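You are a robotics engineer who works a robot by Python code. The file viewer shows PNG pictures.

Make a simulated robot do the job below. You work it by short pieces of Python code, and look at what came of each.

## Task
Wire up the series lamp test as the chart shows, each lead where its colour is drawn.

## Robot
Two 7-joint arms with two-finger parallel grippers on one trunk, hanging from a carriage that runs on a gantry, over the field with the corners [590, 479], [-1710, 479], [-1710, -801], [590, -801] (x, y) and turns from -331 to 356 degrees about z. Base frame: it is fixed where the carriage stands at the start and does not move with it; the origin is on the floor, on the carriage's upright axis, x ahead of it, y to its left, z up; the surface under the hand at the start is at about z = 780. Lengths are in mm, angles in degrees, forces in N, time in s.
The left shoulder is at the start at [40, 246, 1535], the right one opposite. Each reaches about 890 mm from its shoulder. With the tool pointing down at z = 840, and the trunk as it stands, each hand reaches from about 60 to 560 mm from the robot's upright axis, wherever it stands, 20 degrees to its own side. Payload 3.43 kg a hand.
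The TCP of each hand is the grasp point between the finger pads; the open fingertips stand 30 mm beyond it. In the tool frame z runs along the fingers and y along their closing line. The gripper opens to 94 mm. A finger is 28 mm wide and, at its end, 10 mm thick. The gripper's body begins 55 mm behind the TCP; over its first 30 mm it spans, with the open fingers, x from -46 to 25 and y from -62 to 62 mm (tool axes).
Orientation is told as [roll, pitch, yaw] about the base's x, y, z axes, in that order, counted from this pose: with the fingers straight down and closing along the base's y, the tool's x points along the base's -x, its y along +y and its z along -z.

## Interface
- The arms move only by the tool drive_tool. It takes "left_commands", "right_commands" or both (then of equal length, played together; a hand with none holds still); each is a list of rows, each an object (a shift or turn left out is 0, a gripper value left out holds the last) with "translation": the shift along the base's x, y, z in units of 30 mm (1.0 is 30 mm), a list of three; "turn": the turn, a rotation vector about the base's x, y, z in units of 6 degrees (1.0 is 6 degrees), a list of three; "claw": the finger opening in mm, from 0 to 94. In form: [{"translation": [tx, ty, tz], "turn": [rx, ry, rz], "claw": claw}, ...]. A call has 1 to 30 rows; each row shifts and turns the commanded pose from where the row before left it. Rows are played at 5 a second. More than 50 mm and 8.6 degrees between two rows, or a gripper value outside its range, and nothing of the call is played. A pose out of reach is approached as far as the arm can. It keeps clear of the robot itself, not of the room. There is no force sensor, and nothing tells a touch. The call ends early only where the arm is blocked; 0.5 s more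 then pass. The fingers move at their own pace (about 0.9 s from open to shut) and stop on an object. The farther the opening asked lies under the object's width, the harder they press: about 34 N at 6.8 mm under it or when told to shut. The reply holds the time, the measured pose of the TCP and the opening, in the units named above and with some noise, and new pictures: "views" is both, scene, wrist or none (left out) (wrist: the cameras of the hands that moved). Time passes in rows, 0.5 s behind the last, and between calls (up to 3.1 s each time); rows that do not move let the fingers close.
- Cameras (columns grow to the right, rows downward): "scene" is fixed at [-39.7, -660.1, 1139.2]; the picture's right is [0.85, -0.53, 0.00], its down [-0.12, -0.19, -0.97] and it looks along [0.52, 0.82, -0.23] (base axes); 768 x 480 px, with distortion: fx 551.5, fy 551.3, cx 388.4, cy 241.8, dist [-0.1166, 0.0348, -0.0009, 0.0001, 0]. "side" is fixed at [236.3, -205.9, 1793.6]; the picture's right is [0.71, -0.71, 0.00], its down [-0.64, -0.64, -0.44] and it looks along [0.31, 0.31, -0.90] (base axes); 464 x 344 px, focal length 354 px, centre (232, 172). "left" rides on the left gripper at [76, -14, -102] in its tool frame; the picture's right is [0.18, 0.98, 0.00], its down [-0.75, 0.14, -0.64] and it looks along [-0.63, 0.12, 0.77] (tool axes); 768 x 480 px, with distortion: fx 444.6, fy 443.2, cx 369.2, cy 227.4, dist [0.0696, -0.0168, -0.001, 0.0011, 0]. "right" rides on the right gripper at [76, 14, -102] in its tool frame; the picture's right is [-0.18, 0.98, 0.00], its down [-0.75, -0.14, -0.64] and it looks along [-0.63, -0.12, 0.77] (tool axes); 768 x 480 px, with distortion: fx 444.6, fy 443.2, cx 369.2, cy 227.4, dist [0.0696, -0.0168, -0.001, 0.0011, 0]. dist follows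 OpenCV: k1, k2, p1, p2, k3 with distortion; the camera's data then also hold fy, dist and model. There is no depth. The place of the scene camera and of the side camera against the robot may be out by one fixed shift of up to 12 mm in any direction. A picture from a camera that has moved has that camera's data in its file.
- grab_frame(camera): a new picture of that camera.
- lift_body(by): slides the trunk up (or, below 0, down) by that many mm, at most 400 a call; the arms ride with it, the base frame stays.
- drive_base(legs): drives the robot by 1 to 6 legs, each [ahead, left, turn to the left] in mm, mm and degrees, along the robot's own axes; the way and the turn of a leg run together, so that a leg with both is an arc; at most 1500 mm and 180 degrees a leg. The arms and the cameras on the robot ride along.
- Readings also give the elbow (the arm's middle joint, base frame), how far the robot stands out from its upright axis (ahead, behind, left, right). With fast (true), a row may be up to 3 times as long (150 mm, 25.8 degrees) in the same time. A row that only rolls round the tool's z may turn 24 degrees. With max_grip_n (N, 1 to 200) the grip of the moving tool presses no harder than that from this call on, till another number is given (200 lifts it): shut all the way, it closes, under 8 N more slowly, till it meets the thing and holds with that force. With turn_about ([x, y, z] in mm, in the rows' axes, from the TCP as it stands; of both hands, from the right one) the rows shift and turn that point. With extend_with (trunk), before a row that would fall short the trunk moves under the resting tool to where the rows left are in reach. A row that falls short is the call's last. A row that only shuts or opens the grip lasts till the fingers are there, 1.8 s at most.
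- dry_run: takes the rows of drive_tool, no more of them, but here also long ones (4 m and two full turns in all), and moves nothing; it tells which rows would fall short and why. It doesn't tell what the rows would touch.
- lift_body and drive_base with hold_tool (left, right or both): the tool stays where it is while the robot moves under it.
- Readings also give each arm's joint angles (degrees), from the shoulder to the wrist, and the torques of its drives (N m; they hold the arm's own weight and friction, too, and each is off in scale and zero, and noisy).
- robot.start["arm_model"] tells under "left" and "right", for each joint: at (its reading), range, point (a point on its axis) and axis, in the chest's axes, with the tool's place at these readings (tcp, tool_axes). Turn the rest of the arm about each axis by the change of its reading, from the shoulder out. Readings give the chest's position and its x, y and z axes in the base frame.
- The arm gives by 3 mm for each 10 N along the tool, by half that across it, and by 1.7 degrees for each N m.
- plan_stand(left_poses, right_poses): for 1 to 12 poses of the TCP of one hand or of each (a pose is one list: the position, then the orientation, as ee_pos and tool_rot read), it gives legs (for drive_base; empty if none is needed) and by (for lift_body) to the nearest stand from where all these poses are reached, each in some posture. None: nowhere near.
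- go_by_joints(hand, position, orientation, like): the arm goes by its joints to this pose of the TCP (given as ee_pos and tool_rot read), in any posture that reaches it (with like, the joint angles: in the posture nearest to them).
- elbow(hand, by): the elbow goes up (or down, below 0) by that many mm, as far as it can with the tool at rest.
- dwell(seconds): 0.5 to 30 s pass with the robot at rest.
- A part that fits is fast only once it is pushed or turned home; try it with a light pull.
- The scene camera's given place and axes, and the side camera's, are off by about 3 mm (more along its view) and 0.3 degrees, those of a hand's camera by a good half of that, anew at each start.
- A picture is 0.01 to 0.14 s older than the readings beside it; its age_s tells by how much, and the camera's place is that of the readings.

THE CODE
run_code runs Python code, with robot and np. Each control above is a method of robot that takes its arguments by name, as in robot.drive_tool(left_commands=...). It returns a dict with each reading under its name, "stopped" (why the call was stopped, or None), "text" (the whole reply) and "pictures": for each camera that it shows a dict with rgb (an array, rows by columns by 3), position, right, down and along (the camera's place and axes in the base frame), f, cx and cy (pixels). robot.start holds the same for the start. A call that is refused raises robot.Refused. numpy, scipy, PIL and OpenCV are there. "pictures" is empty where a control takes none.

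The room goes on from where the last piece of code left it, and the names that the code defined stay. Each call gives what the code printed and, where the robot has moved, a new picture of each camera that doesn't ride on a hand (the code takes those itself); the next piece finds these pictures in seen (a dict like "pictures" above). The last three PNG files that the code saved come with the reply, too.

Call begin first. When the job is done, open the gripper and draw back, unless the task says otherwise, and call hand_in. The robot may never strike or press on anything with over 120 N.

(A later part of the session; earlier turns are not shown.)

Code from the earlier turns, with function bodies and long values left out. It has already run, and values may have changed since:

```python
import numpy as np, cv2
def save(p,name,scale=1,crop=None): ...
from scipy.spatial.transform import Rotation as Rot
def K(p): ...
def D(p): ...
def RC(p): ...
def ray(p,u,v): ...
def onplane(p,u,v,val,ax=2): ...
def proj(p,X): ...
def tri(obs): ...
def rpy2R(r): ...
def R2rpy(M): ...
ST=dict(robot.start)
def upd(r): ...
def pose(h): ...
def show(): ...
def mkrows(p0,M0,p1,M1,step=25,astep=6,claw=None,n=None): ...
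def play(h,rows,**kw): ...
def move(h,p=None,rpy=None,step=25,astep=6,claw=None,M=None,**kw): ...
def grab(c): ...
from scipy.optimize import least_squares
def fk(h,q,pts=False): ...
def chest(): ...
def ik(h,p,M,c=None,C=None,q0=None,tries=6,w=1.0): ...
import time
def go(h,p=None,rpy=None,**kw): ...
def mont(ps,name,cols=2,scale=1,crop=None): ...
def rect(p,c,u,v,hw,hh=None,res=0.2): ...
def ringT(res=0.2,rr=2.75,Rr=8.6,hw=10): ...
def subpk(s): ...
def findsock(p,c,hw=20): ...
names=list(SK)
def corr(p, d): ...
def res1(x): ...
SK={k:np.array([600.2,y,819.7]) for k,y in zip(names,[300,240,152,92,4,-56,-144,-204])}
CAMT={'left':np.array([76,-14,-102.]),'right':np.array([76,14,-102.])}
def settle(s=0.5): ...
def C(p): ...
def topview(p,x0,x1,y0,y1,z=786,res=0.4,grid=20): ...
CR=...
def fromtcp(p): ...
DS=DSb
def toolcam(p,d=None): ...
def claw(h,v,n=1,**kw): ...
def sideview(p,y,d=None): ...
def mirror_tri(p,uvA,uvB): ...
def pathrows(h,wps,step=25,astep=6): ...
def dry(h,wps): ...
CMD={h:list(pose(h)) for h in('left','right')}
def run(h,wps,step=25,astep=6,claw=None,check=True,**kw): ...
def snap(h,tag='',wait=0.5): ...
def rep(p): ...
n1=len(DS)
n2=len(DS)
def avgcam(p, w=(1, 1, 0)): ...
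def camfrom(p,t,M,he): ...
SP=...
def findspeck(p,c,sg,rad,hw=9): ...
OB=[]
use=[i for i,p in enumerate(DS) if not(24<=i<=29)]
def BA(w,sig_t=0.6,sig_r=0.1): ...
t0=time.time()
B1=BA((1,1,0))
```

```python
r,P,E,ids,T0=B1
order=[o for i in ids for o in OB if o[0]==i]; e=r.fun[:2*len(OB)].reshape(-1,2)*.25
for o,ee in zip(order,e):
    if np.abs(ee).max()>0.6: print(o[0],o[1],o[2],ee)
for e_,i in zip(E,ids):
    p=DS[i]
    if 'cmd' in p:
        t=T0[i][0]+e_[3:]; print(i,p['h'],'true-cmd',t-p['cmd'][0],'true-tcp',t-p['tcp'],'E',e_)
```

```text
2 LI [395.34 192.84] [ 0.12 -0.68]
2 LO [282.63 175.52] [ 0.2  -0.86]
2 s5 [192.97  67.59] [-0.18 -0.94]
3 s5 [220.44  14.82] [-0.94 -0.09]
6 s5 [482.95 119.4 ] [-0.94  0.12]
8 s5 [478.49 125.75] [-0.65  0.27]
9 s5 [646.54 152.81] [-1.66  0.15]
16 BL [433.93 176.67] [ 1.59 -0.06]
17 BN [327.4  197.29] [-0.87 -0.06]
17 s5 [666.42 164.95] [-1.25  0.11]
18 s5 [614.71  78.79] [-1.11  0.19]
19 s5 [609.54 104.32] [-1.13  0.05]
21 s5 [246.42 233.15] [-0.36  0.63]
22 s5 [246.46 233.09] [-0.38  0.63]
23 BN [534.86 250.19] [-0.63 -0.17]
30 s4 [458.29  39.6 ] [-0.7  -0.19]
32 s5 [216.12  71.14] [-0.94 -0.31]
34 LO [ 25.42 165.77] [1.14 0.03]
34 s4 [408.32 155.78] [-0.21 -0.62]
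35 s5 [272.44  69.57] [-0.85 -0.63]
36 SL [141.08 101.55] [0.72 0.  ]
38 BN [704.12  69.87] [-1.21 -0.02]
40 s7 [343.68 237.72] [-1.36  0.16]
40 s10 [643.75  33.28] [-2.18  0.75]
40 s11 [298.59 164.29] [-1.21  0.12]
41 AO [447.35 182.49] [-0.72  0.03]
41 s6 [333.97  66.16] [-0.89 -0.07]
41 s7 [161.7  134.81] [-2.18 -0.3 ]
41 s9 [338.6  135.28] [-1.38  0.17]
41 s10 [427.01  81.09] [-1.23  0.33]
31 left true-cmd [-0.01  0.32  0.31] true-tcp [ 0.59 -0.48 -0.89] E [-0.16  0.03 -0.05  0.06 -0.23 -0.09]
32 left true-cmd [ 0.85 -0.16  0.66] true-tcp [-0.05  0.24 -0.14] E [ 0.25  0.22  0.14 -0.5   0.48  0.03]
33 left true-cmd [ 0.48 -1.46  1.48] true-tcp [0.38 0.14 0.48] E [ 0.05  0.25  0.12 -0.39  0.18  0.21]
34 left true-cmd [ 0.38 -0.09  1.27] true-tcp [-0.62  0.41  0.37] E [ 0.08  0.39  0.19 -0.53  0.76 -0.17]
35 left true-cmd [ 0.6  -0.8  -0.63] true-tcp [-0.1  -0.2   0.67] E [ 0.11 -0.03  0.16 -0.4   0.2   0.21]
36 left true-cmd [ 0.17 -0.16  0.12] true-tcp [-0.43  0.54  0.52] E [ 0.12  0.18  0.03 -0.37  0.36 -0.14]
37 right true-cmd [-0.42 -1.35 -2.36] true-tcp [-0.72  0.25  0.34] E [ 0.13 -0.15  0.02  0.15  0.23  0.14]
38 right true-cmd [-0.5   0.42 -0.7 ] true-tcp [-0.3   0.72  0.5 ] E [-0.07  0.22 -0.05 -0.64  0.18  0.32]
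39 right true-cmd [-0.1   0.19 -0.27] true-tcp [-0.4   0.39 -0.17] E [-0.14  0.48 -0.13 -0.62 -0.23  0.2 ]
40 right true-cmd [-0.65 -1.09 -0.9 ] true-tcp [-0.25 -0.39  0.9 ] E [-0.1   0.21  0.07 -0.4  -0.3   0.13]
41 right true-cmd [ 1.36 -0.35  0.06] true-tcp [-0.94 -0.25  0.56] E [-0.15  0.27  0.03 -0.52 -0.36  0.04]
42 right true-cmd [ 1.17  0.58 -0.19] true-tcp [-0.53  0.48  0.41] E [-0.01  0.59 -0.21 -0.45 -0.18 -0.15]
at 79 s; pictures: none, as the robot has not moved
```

```python
import scipy.optimize as so
_ls=so.least_squares
def least_squares(f,x0,**kw):
    if kw.get('loss')=='soft_l1': kw=dict(max_nfev=8,method='trf',x_scale=1.0,diff_step=None)
    return _ls(f,x0,**kw)
t0=time.time();B1=BA((1,1,0),0.55,0.1);print(time.time()-t0)
least_squares=_ls
r,P,E,ids,T0=B1
for k,v in P.items(): print(k,v)
e=r.fun[:2*len(OB)].reshape(-1,2)*.25
for o,ee in zip(order,e):
    if np.abs(ee).max()>0.5: print(o[0],o[1],o[2],ee)
for e_,i in zip(E,ids):
    p=DS[i]
    if 'cmd' in p:
        t=T0[i][0]+e_[3:]; print(i,p['h'],'true-cmd',t-p['cmd'][0],'true-tcp',t-p['tcp'],'E',e_)
```

```text
(1, 1, 0) cost 30.71061296065646 HE [-0.02  0.06  0.01  0.27  1.    0.2 ] [ 0.25  0.07 -0.23 -0.14  1.38 -2.03] Estd [0.03 0.03 0.02 0.28 0.29 0.38] px 0.04456370178648704
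15.365302085876465
LI [601.95 300.39 821.96]
LO [601.85 240.35 822.  ]
SL [601.91 152.3  821.91]
SN [601.84  92.28 821.87]
BL [601.8    4.2  821.83]
BN [601.52 -55.84 821.96]
AI [ 601.59 -143.81  821.86]
AO [ 601.47 -203.75  821.91]
s1 [488.3  263.46 779.92]
s2 [442.99 273.13 779.92]
s3 [438.22 225.21 779.92]
s4 [455.08 236.67 779.92]
s5 [582.07 189.7  779.92]
s6 [ 512.46 -155.62  779.92]
s7 [ 428.18 -245.4   779.92]
s9 [ 537.24 -227.59  779.92]
s10 [ 568.03 -157.74  779.92]
s11 [ 418.59 -189.93  779.92]
31 left true-cmd [0.16 0.35 0.17] true-tcp [ 0.76 -0.45 -1.03] E [-0.01  0.01 -0.    0.23 -0.2  -0.23]
32 left true-cmd [ 0.92 -0.17  0.69] true-tcp [ 0.02  0.23 -0.11] E [ 0.04  0.03 -0.01 -0.44  0.46  0.06]
33 left true-cmd [ 0.69 -1.68  1.02] true-tcp [ 0.59 -0.08  0.02] E [-0.02  0.01  0.02 -0.18 -0.04 -0.25]
34 left true-cmd [ 0.73 -0.88  1.05] true-tcp [-0.27 -0.38  0.15] E [-0.01  0.02  0.01 -0.19 -0.03 -0.39]
35 left true-cmd [ 1.09 -1.21 -0.46] true-tcp [ 0.39 -0.61  0.84] E [-0.01  0.    0.    0.1  -0.21  0.39]
36 left true-cmd [ 0.53 -0.75  0.1 ] true-tcp [-0.07 -0.05  0.5 ] E [ 0.    0.02 -0.01 -0.01 -0.22 -0.17]
37 right true-cmd [-0.07 -1.66 -2.01] true-tcp [-0.37 -0.06  0.69] E [-0.   -0.04 -0.01  0.51 -0.08  0.49]
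38 right true-cmd [-0.02  0.44 -0.9 ] true-tcp [0.18 0.74 0.3 ] E [-0.02 -0.    0.02 -0.15  0.21  0.12]
39 right true-cmd [ 0.49  0.39 -0.49] true-tcp [ 0.19  0.59 -0.39] E [ 0.01  0.02  0.01 -0.03 -0.03 -0.02]
40 right true-cmd [ 0.07 -0.59 -0.84] true-tcp [0.47 0.11 0.96] E [ 0.01 -0.02  0.02  0.33  0.2   0.2 ]
41 right true-cmd [ 1.57 -0.06  0.11] true-tcp [-0.73  0.04  0.61] E [ 0.    0.02 -0.02 -0.3  -0.07  0.08]
42 right true-cmd [ 1.39  0.63 -0.74] true-tcp [-0.31  0.53 -0.14] E [ 0.02  0.03 -0.02 -0.24 -0.13 -0.69]
at 79 s; pictures: none, as the robot has not moved
```

```python
HE={'left':r.x[0:6].copy(),'right':r.x[6:12].copy()}
SK={k:P[k].copy() for k in names}
for k in SP: SP[k]=(P[k].copy(),SP[k][1],SP[k][2])
for e_,i in zip(E,ids):
    t,M=T0[i]; DS[i]['T']=(t+e_[3:],Rot.from_rotvec(e_[:3],degrees=True).as_matrix()@M)
def TP(p): return p['T'] if 'T' in p else avgcam(p)
def C(p): return camfrom(p,*TP(p),HE[p['h']])
def TC(p): return camfrom(p,np.zeros(3),np.eye(3),HE[p['h']])
def plugpts(tip,d,Lp=14,Lb=28,W=13,roll=0,up=(0,0,1)):
    d=np.array(d,float);d/=np.linalg.norm(d); s=np.cross(up,d);s/=np.linalg.norm(s);u=np.cross(d,s)
    Rr=W/2/np.cos(np.pi/6); a=np.radians(roll+np.arange(6)*60)
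    ring=Rr*(np.cos(a)[:,None]*s+np.sin(a)[:,None]*u); tip=np.array(tip,float)
    return tip,tip-Lp*d+ring,tip-(Lp+Lb)*d+ring,tip-Lp*d
def drawplug(p,tip,d,half=50,sc=6,draw=True,extra=None,ctr=None,**kw):
    t,f,b,fc=plugpts(tip,d,**kw); uv=proj(p,(t+b.mean(0))/2 if ctr is None else ctr)[0]; x0,y0=int(uv[0]-half),int(uv[1]-half)
    Mx=np.array([[sc,0,-x0*sc],[0,sc,-y0*sc]],float)
    im=cv2.warpAffine(p['rgb'],Mx,(2*half*sc,2*half*sc),flags=cv2.INTER_CUBIC)
    def q(X): return [tuple(int(round(v*16)) for v in (a-[x0,y0])*sc) for a in proj(p,X)]
    if draw:
        F_,B_=q(f),q(b)
        for i in range(6):
            for a,c in((F_[i],F_[(i+1)%6]),(B_[i],B_[(i+1)%6]),(F_[i],B_[i])): cv2.line(im,a,c,(0,255,255),1,cv2.LINE_AA,4)
        cv2.line(im,q(t)[0],q(fc)[0],(255,0,255),1,cv2.LINE_AA,4); cv2.circle(im,q(t)[0],48,(255,0,255),1,cv2.LINE_AA,4)
    if extra is not None:
        for a in q(extra): cv2.circle(im,a,48,(0,255,0),1,cv2.LINE_AA,4)
    return im
ims=[drawplug(C(DS[i]),[538,345,786.5],[0,1,0],half=60,sc=5,draw=False) for i in(2,4,7,21,33,34)]
mont(ims,'a.png',3)
mont([topview(C(DS[i]),510,560,280,360,z=786.5,res=0.1,grid=10) for i in(2,21,34,7)],'b.png',2)
```

```text
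at 79 s; pictures: a.png, b.png
```

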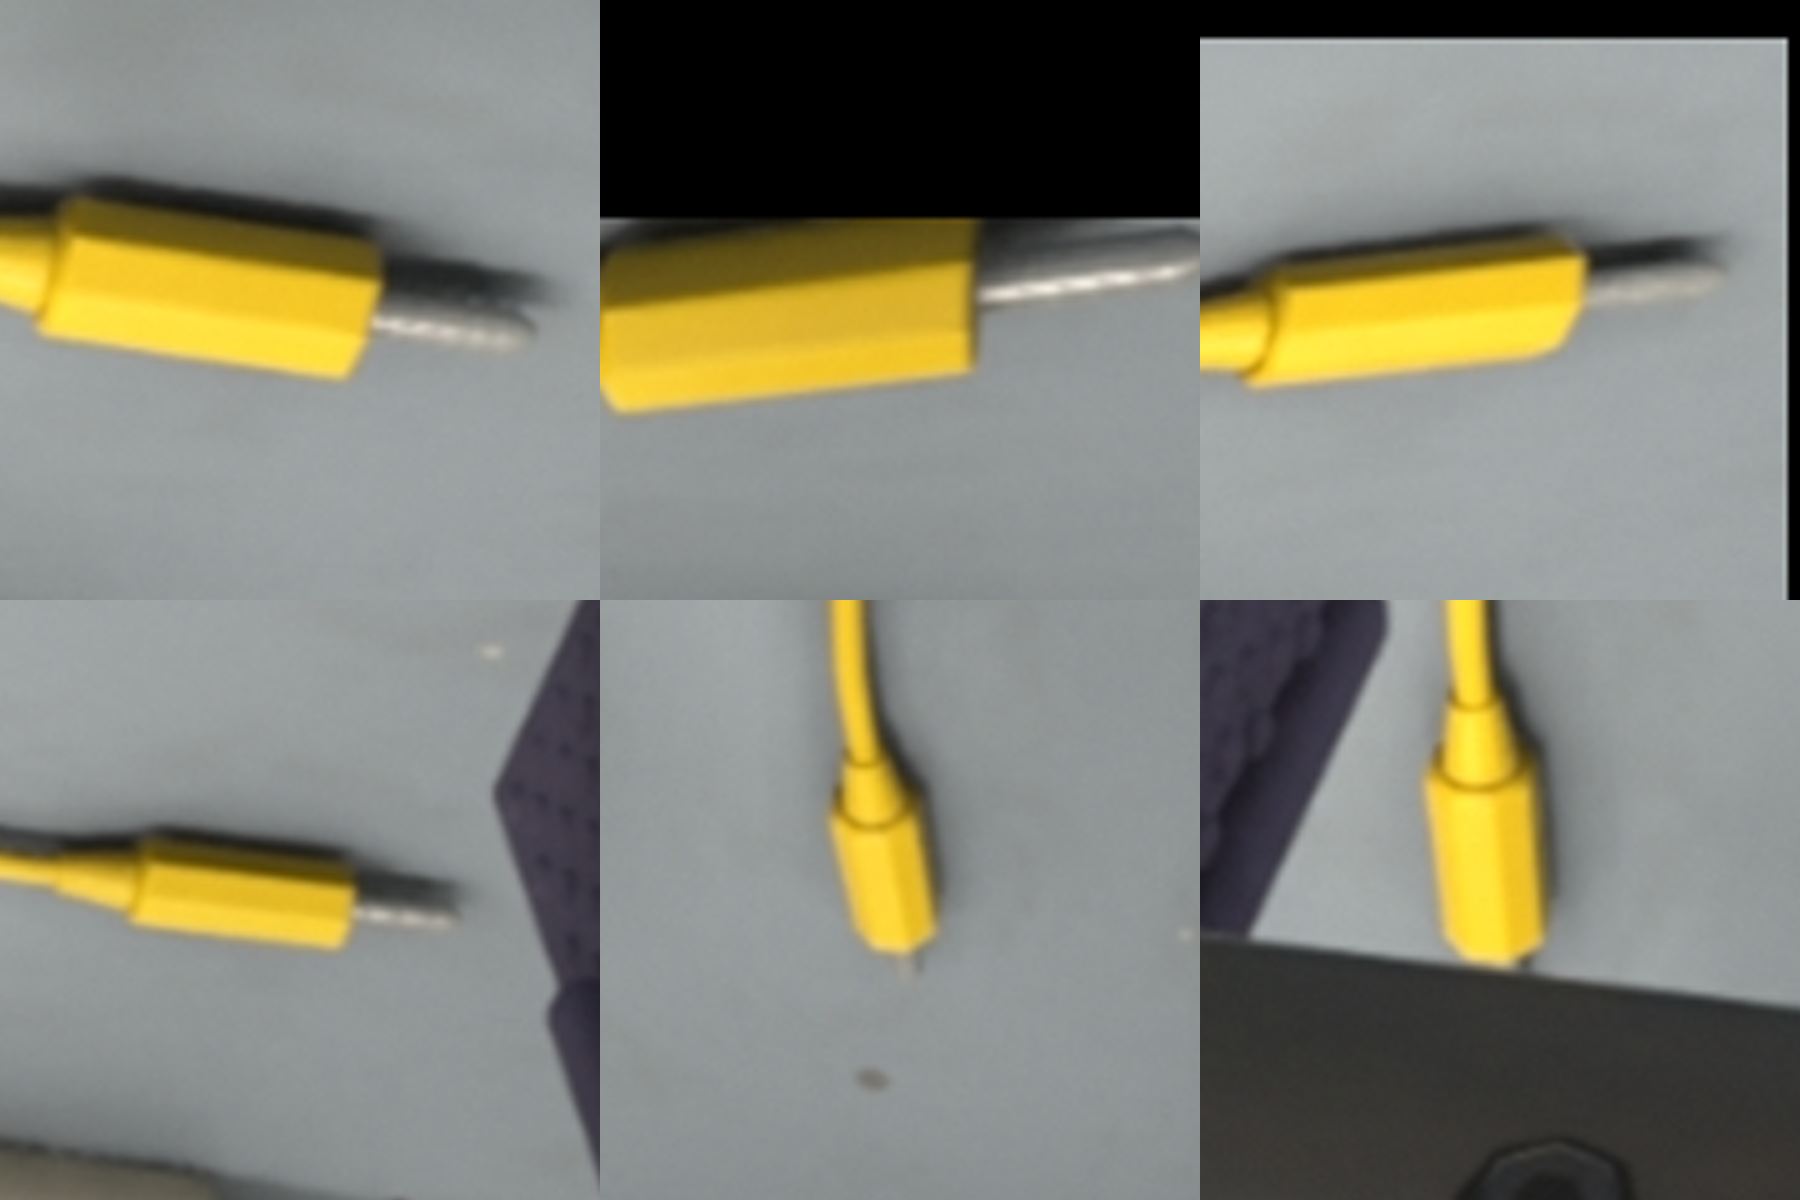

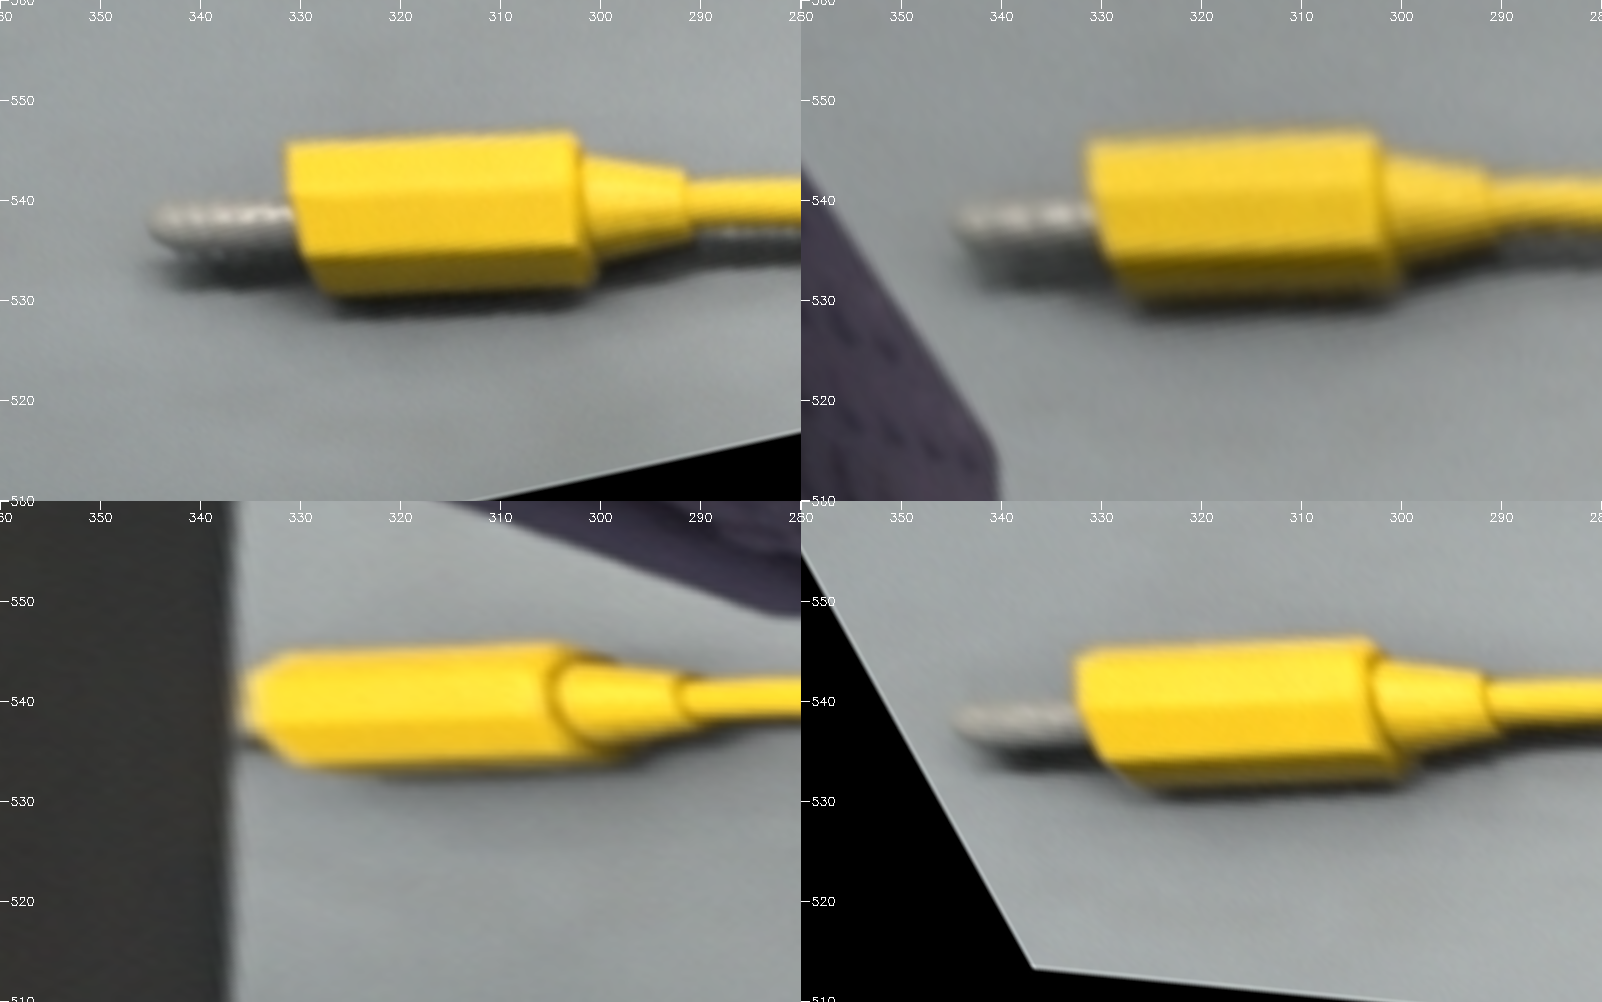

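```python
def plugpts(tip,d,Lp=15,Lb=28,W=10.4,roll=0,up=(0,0,1)):
    d=np.array(d,float);d/=np.linalg.norm(d); s=np.cross(up,d);s/=np.linalg.norm(s);u=np.cross(d,s)
    Rr=W/2/np.cos(np.pi/6); a=np.radians(roll+np.arange(6)*60)
    ring=Rr*(np.cos(a)[:,None]*s+np.sin(a)[:,None]*u); tip=np.array(tip,float)
    return tip,tip-Lp*d+ring,tip-(Lp+Lb)*d+ring,tip-Lp*d
mont([drawplug(C(DS[i]),[537.0,344.5,785.2],[-0.04,1,0],half=60,sc=5) for i in(2,7,21,33,34,32)],'a.png',3)
mont([topview(C(DS[i]),440,580,60,280,z=782,res=0.25,grid=20) for i in(7,30,36,31)],'b.png',2)
```

```text
at 79 s; pictures: a.png, b.png
```

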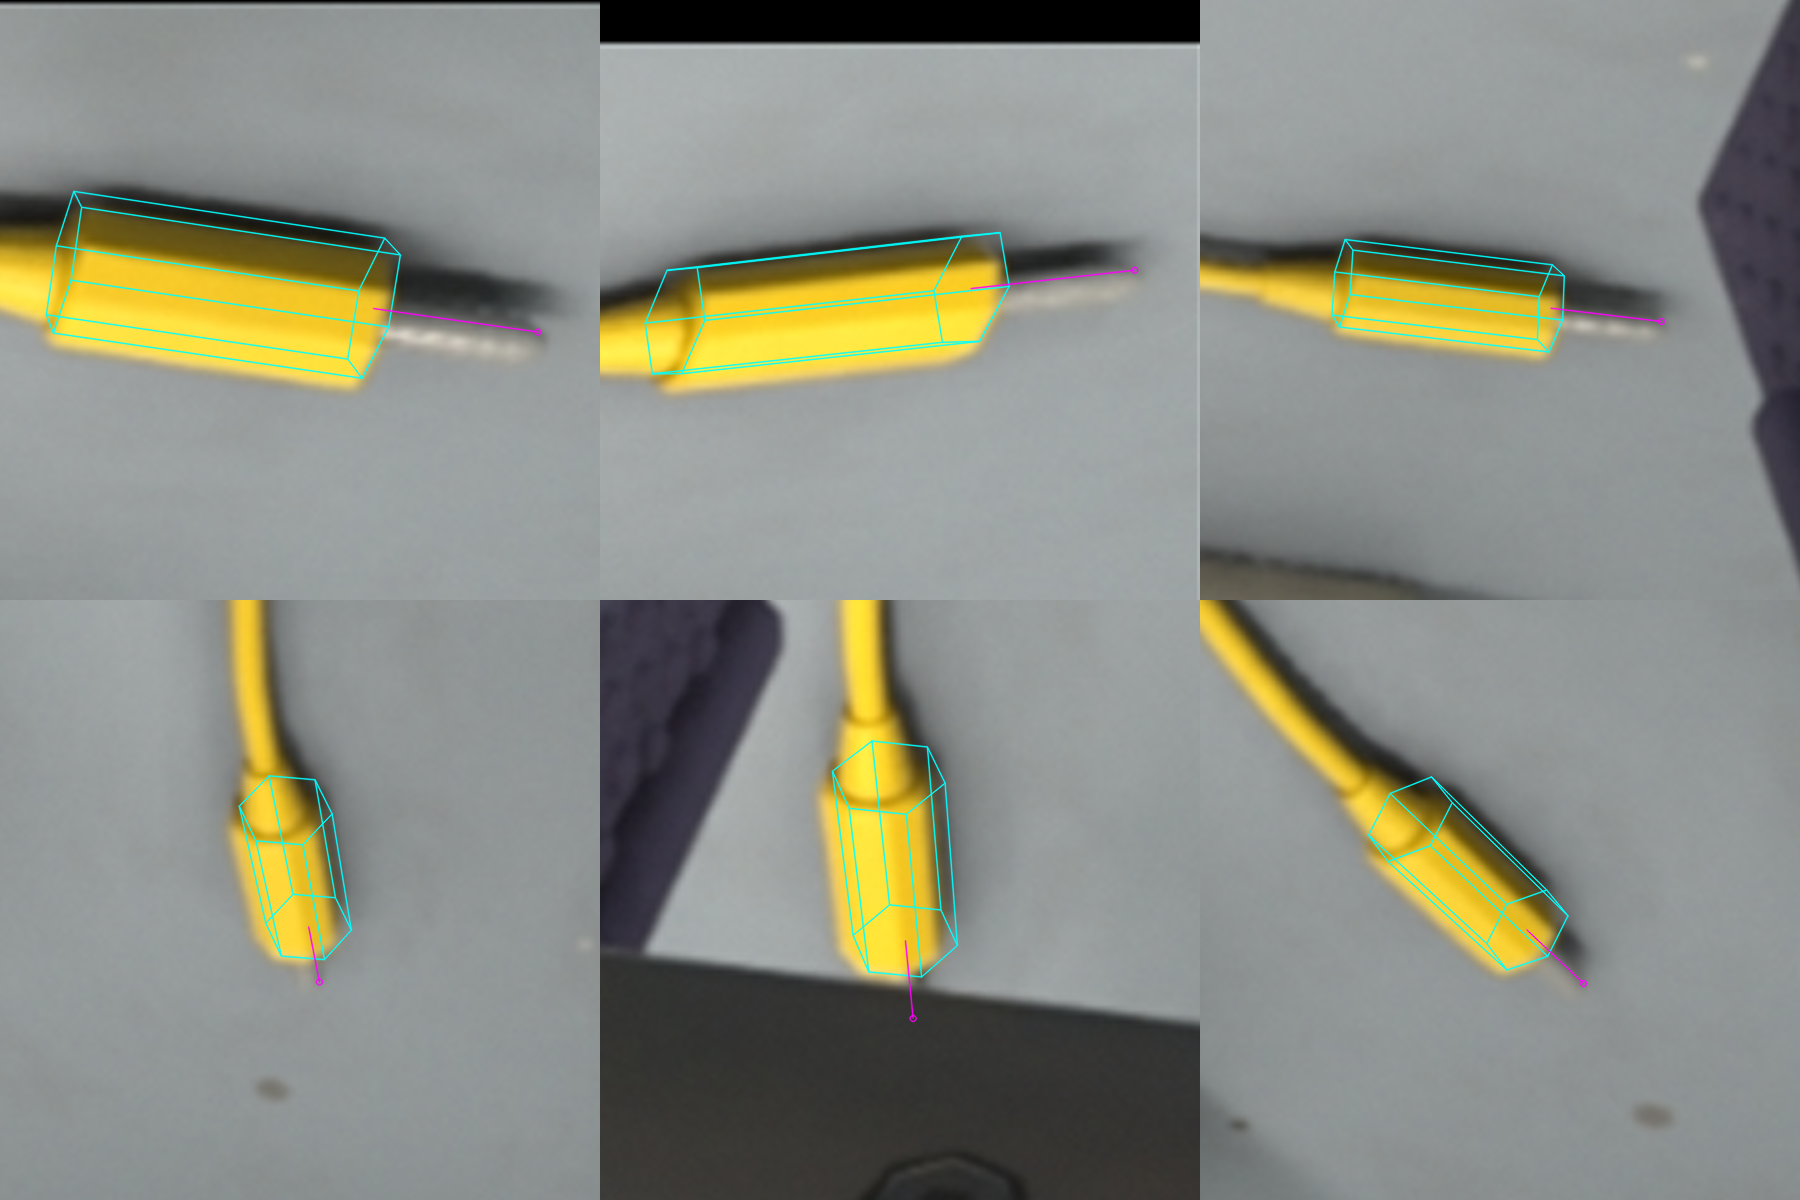

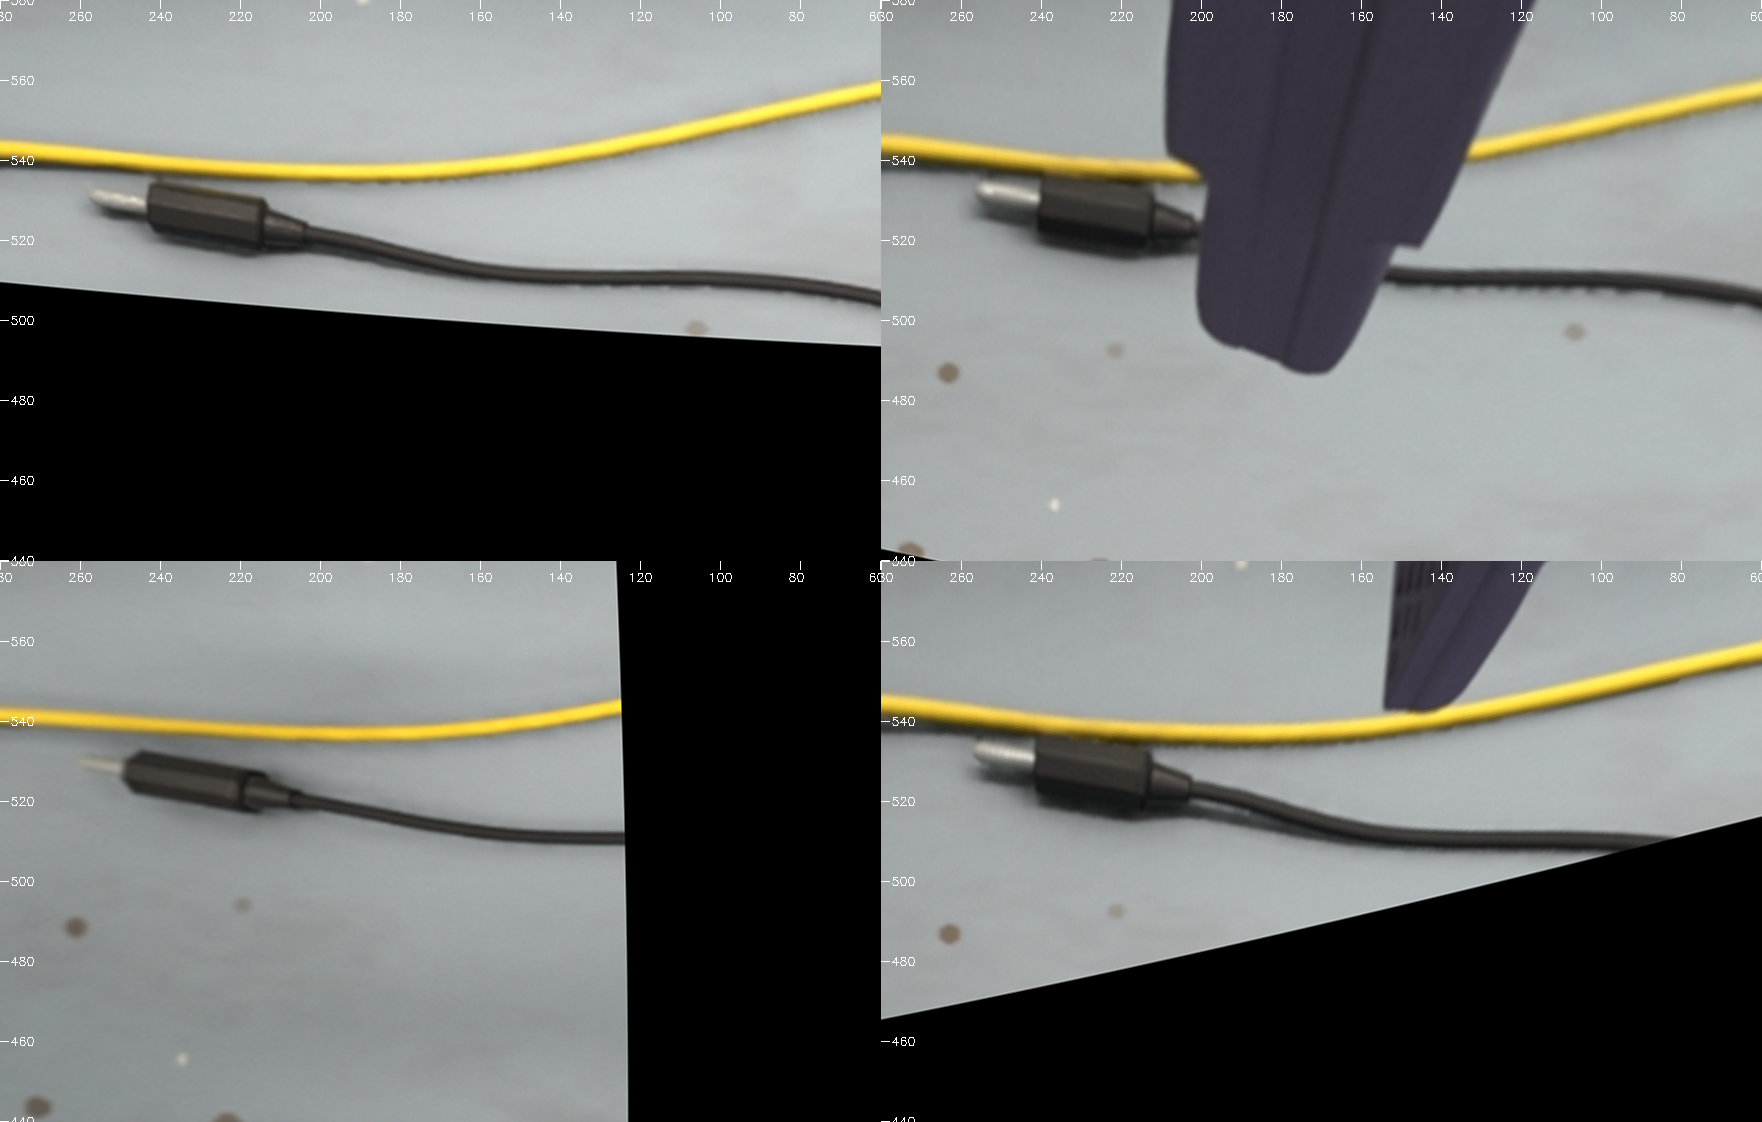

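```python
def loc(p,skip=(),verbose=True):
    t,M=avgcam(p); cam=camfrom(p,t,M,HE[p['h']]); ob=[]
    for k,c in SK.items():
        if k in skip: continue
        f=findsock(cam,c,hw=14)
        if f and f[1]>0.85 and f[2]>0.7 and np.linalg.norm(f[0]-c)<3: ob.append((k,c,proj(cam,f[0])[0]))
    for k,(c,sg,rad) in SP.items():
        f=findspeck(cam,c,sg,rad,hw=4)
        if f and f[1]>0.85 and np.linalg.norm(f[0]-c)<3: ob.append((k,c,proj(cam,f[0])[0]))
    e=np.zeros(6)
    def mk(e): return t+e[3:],Rot.from_rotvec(e[:3],degrees=True).as_matrix()@M
    if ob:
        def f(e): return np.r_[(proj(camfrom(p,*mk(e),HE[p['h']]),[o[1] for o in ob])-np.array([o[2] for o in ob])).ravel()/0.12,e[:3]/0.05,e[3:]/0.45]
        r=_ls(f,e); e=r.x
    p['T']=mk(e); p['marks']=[o[0] for o in ob]
    if verbose: print('#',p['i'],p['h'],'marks',p['marks'],'corr',e[3:],'true',p['T'][0],R2rpy(p['T'][1]),'true-cmd',p['T'][0]-p['cmd'][0],'open',p['open'])
    return p
def look(h,**kw): return loc(snap(h),**kw)
def adjust(h,p,tp,tM=None,**kw):
    # shift command by the measured error
    t,M=p['T']; c,Mc=CMD[h]
    return run(h,[(c+np.array(tp)-t,Mc if tM is None else tM@M.T@Mc)],**kw)
run('right',[([440,-170,910],[0,-20,-90]),([440,-180,910],[0,-20,-20])])
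run('left',[([513.5,168,850],[0,0,82])],claw=16)
a=look('left'); adjust('left',a,[513.5,168,822],rpy2R([0,0,82]),step=10); a=look('left')
save(a,'a.png',2,(150,0,600,300))
```

```text
# 43 left marks ['SL', 's3', 's5'] corr [-0.35 -0.68  1.08] true [513.33 167.78 850.92] [-0.05  0.22 82.19] true-cmd [-0.17 -0.22  0.92] open 16.0
# 44 left marks ['s3', 's5'] corr [-0.3   0.17  0.05] true [514.6  167.18 821.29] [-0.03 -0.03 81.85] true-cmd [ 0.93 -1.05  0.21] open 16.0
at 85 s; pictures: scene, side, a.png
```

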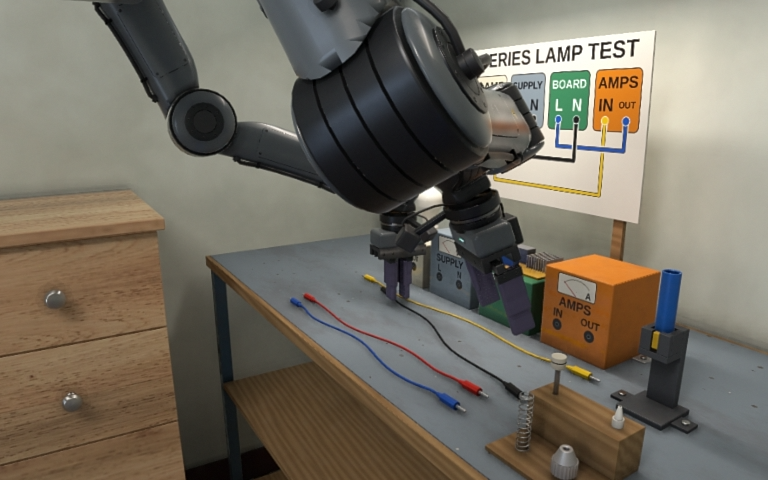

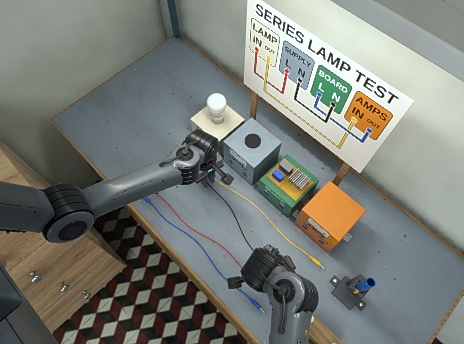

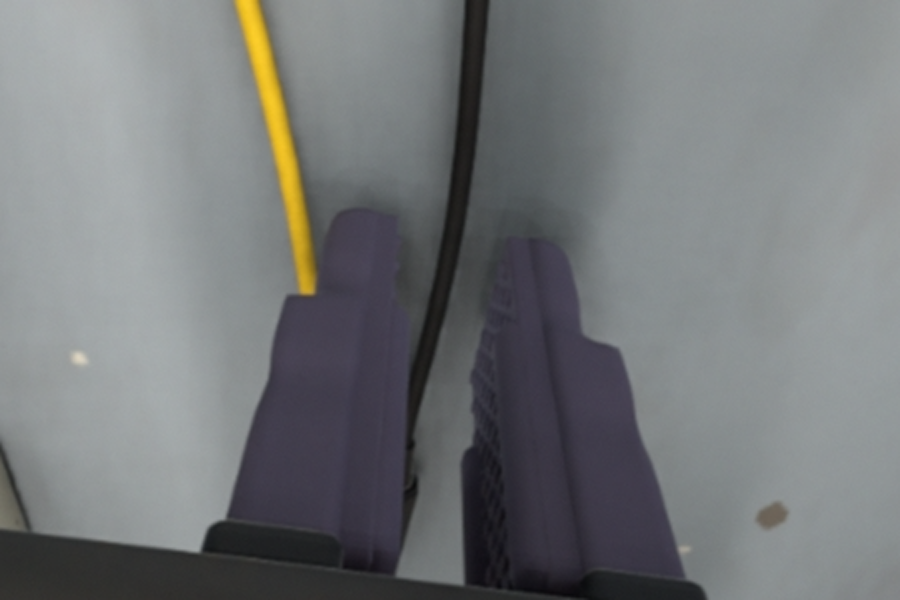

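```python
adjust('left',a,[513.5,168,810.7],step=5); a=look('left')
claw('left',0,2,max_grip_n=10); print(ST['left_opening']); b=look('left')
c=CMD['left'][0]
run('left',[(c+[0,0,3],None),(c+[-42,-3,3],[0,0,90]),(c+[-42,-3,0.5],None)],step=8)
c_=look('left')
claw('left',20,2,max_grip_n=200)
run('left',[(CMD['left'][0]+[0,0,50],None)],step=12,claw=20)
run('left',[([475,170,880],[0,-10,88])],claw=60)
d=look('left')
mont([a,b,c_,d],'a.png',2,1,(0,0,768,300))
save(topview(C(d),420,560,140,300,z=785.5,res=0.15,grid=10),'b.png')
```

```text
# 45 left marks ['s3', 's5'] corr [-0.16  0.18 -0.29] true [513.45 167.99 810.77] [-0.01 -0.08 81.86] true-cmd [ 0.88 -1.06  0.28] open 16.0
3.2
# 46 left marks ['s3', 's4', 's5'] corr [ 0.1   0.12 -0.55] true [513.71 168.61 810.61] [-0.05 -0.05 81.83] true-cmd [ 1.14 -0.43  0.12] open 3.2
# 47 left marks ['s5'] corr [ 0.29 -0.03  0.19] true [471.97 165.49 811.82] [ 0.1   0.2  90.01] true-cmd [ 1.4  -0.56  0.83] open 3.2
# 48 left marks ['LO', 's1', 's2', 's3', 's4', 's5'] corr [ 0.25 -0.82 -0.03] true [476.29 169.08 878.26] [-0.   -9.72 88.21] true-cmd [ 1.29 -0.92 -1.74] open 60.1
at 95 s; pictures: scene, side, a.png, b.png
```

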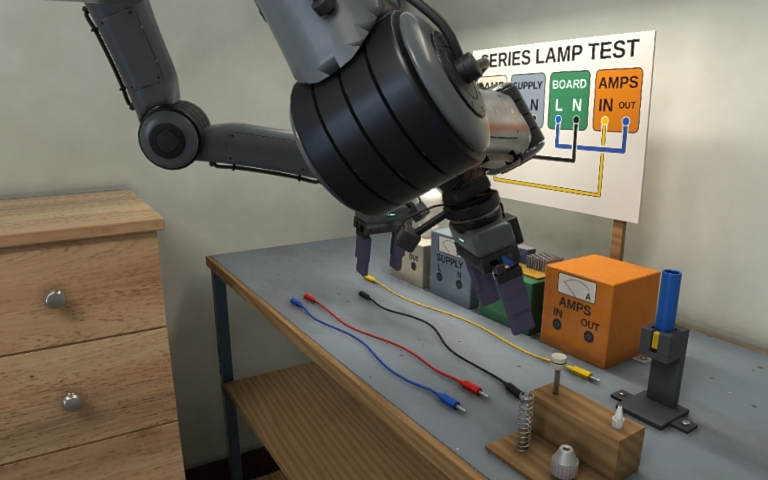

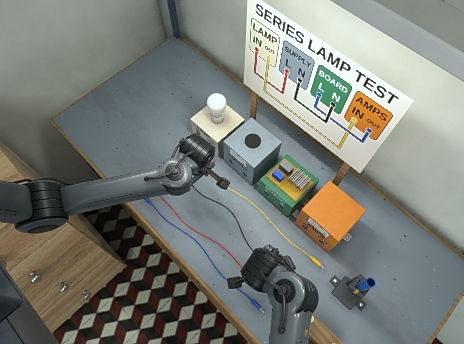

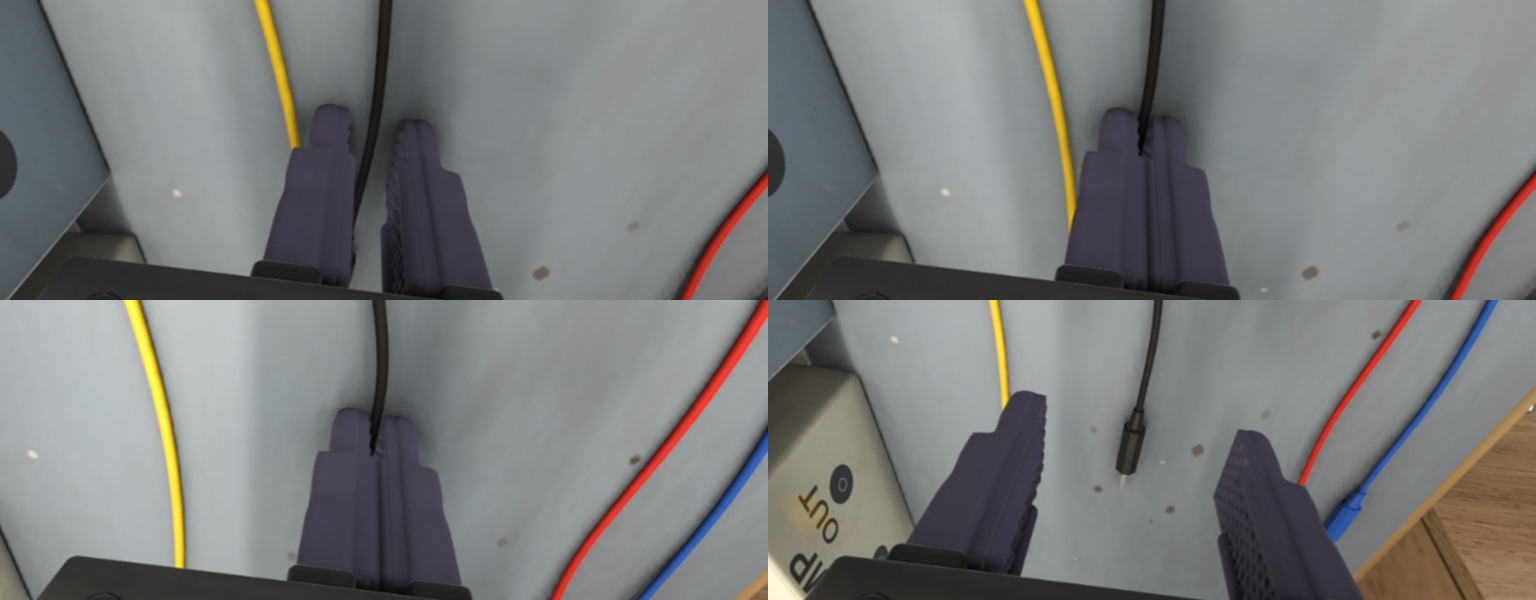

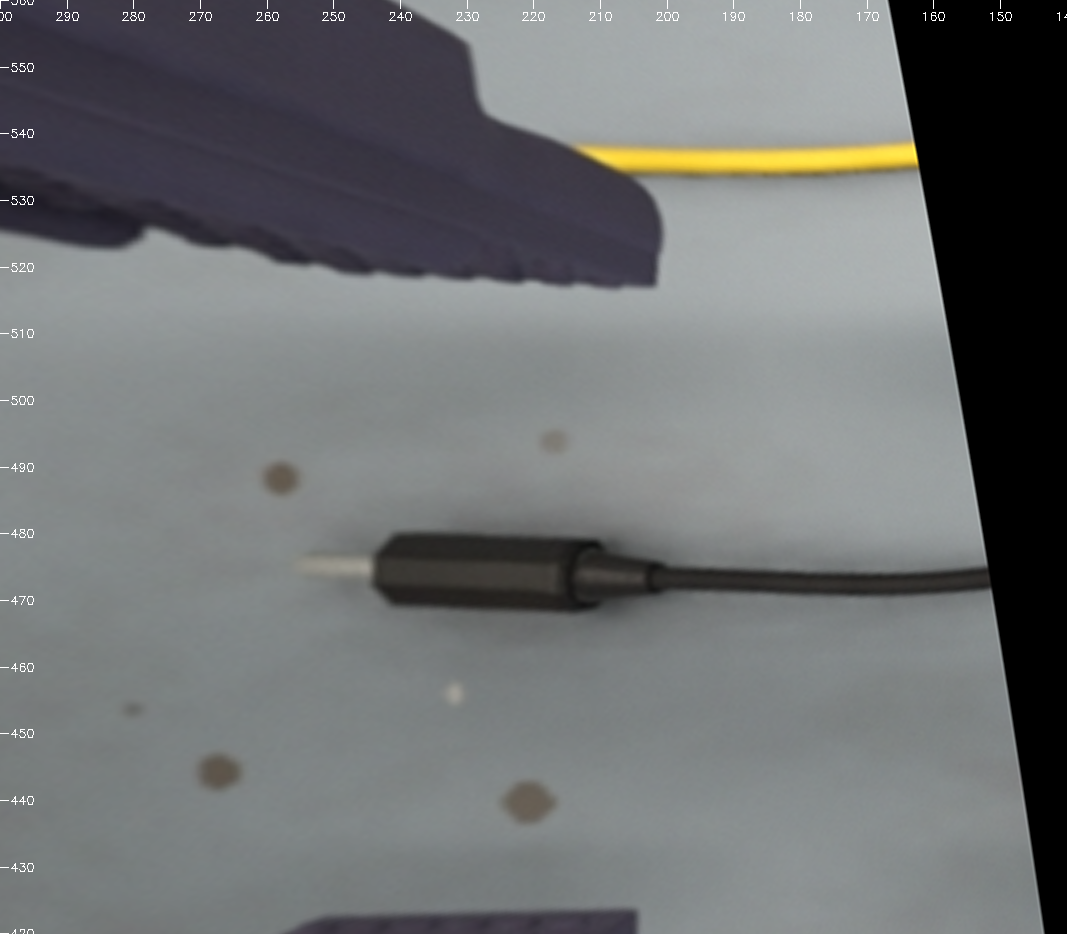

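```python
TZ=779.9; PITCH=-18
def grasp_pose(tip,yaw,back=29.2,clear=0.5,pitch=None):
    d=np.array([np.cos(np.radians(yaw)),np.sin(np.radians(yaw)),0]); M=rpy2R([0,PITCH if pitch is None else pitch,yaw])
    rc=np.array([tip[0],tip[1],TZ+clear])-(15+back)*d
    return rc-M@np.array([14,0,30.]),M
tipK=np.array([475.2,254.1,785.4]); yawK=88.2
def dirv(yaw,el=0): return np.array([np.cos(np.radians(yaw))*np.cos(np.radians(el)),np.sin(np.radians(yaw))*np.cos(np.radians(el)),np.sin(np.radians(el))])
G,GM=grasp_pose(tipK,yawK); print(G)
run('left',[(G+[0,0,35],GM)],claw=30); a=look('left')
adjust('left',a,G+[0,0,8],GM,step=10); b=look('left')
mont([drawplug(C(x),tipK,dirv(yawK),half=60,sc=5) for x in(d,a,b)],'a.png',3)
```

```text
[473.94 213.96 813.26]
# 49 left marks ['LI', 's4'] corr [-0.5   0.2  -0.16] true [475.79 214.04 846.85] [ -0.04 -17.67  88.15] true-cmd [ 1.85  0.08 -1.41] open 30.4
# 50 left marks ['LI'] corr [0.15 0.17 0.68] true [473.77 213.43 822.48] [ -0.22 -18.06  88.24] true-cmd [ 1.68 -0.46 -0.18] open 30.4
at 98 s; pictures: scene, side, a.png
```

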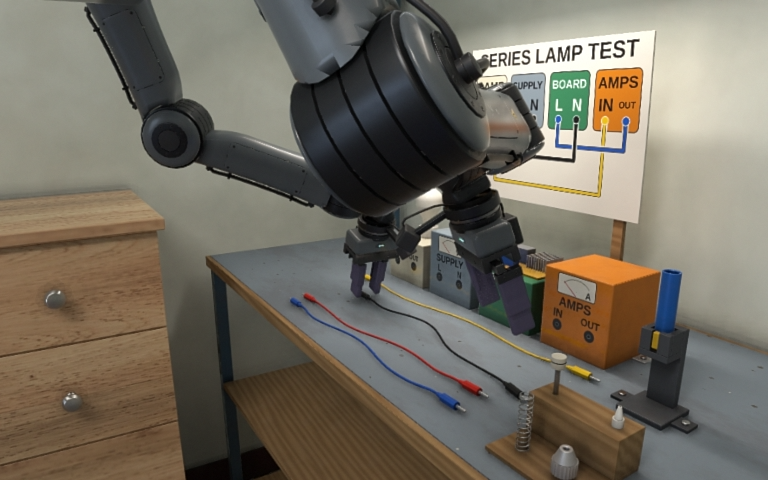

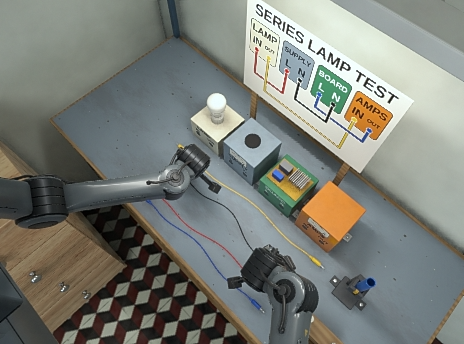

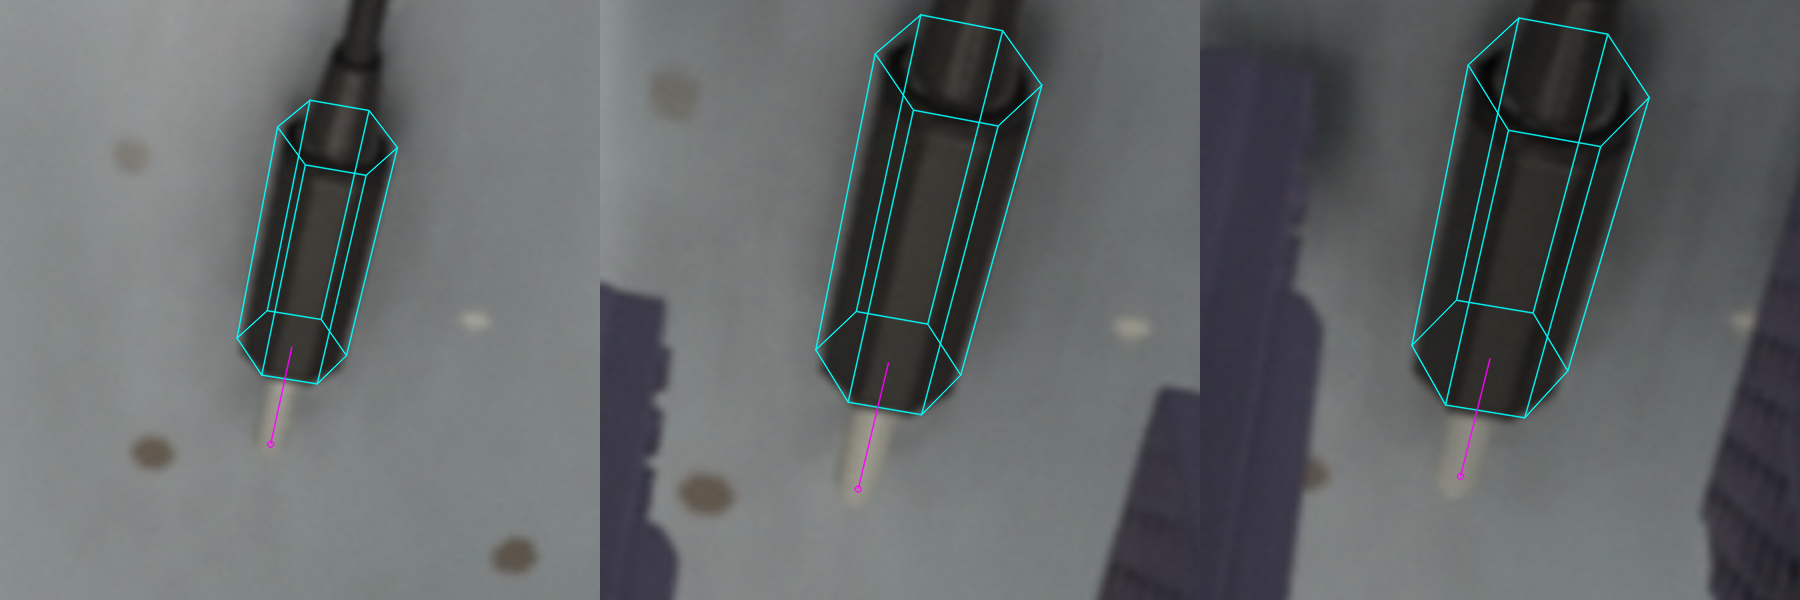

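```python
def plugpts(tip,d,Lp=15,Lb=28,Rr=6.0,roll=0,up=(0,0,1)):
    d=np.array(d,float);d/=np.linalg.norm(d); s=np.cross(up,d);s/=np.linalg.norm(s);u=np.cross(d,s)
    a=np.radians(roll+22.5+np.arange(8)*45)
    ring=Rr*(np.cos(a)[:,None]*s+np.sin(a)[:,None]*u); tip=np.array(tip,float)
    return tip,tip-Lp*d+ring,tip-(Lp+Lb)*d+ring,tip-Lp*d
def drawplug(p,tip,d,half=50,sc=6,draw=True,extra=None,ctr=None,gain=1.0,**kw):
    t,f,b,fc=plugpts(tip,d,**kw); uv=proj(p,(t+b.mean(0))/2 if ctr is None else ctr)[0]; x0,y0=int(uv[0]-half),int(uv[1]-half)
    Mx=np.array([[sc,0,-x0*sc],[0,sc,-y0*sc]],float)
    im=cv2.warpAffine(p['rgb'],Mx,(2*half*sc,2*half*sc),flags=cv2.INTER_CUBIC)
    if gain!=1: im=(255*(im/255.)**(1/gain)).astype(np.uint8)
    def q(X): return [tuple(int(round(v*16)) for v in (a-[x0,y0])*sc) for a in proj(p,X)]
    if draw:
        F_,B_=q(f),q(b); o=np.array(p['position']); n=len(f); bc=b.mean(0); dd=(fc-bc)/np.linalg.norm(fc-bc)
        vis=[np.dot((f[i]+f[(i+1)%n])/2-fc,o-f[i])>0 for i in range(n)]
        ln=lambda a,c,col=(0,255,255):cv2.line(im,a,c,col,1,cv2.LINE_AA,4)
        for i in range(n):
            if vis[i] or np.dot(dd,o-fc)>0: ln(F_[i],F_[(i+1)%n])
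            if vis[i] or np.dot(dd,o-bc)<0: ln(B_[i],B_[(i+1)%n])
            if vis[i]!=vis[i-1]: ln(F_[i],B_[i])
        sd=np.cross(dd,o-t);sd/=np.linalg.norm(sd)
        for sg in(1,-1): ln(q(fc+2*sg*sd)[0],q(t-3*dd+2*sg*sd)[0],(255,0,255))
        cv2.circle(im,q(t)[0],40,(255,0,255),1,cv2.LINE_AA,4)
    if extra is not None:
        for a in q(extra): cv2.circle(im,a,48,(0,255,0),1,cv2.LINE_AA,4)
    return im
tipK=np.array([475.3,254.8,785.5]); G,GM=grasp_pose(tipK,yawK)
adjust('left',b,G,GM,step=4); c=look('left')
claw('left',0,2); e=look('left')
run('left',[(CMD['left'][0]+[0,0,25],None)],step=8); f=look('left')
def intool(p,tip,d):
    t,M=TP(p); return M.T@(tip-t),M.T@d
def inworld(p,tt,dt):
    t,M=TP(p); return t+M@tt,M@dt
tt,dt=intool(c,tipK,dirv(yawK)); print(tt,dt)
mont([drawplug(C(x),*inworld(x,tt,dt),half=60,sc=5,gain=1.5) for x in(c,e,f)]+[drawplug(C(DS[i]),[538.2,344.5,785.5],[-0.04,1,0],half=60,sc=5) for i in(2,7,34)],'a.png',3)
save(f,'b.png',2,(150,0,600,300))
```

```text
# 51 left marks [] corr [0. 0. 0.] true [473.06 214.83 814.37] [  0.28 -18.37  88.12] true-cmd [ 0.7  -0.29  0.94] open 30.4
# 52 left marks ['s3'] corr [ 0.21 -0.61 -0.74] true [473.26 214.28 813.7 ] [  0.28 -18.42  88.13] true-cmd [ 0.9  -0.84  0.26] open 9.8
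# 53 left marks ['LI', 's3'] corr [-0.34 -0.51 -0.09] true [473.28 213.6  838.1 ] [  0.28 -18.4   88.16] true-cmd [ 0.92 -1.52 -0.33] open 9.8
[-28.88  -1.12  40.01] [-0.95 -0.    0.32]
at 103 s; pictures: scene, side, a.png, b.png
```

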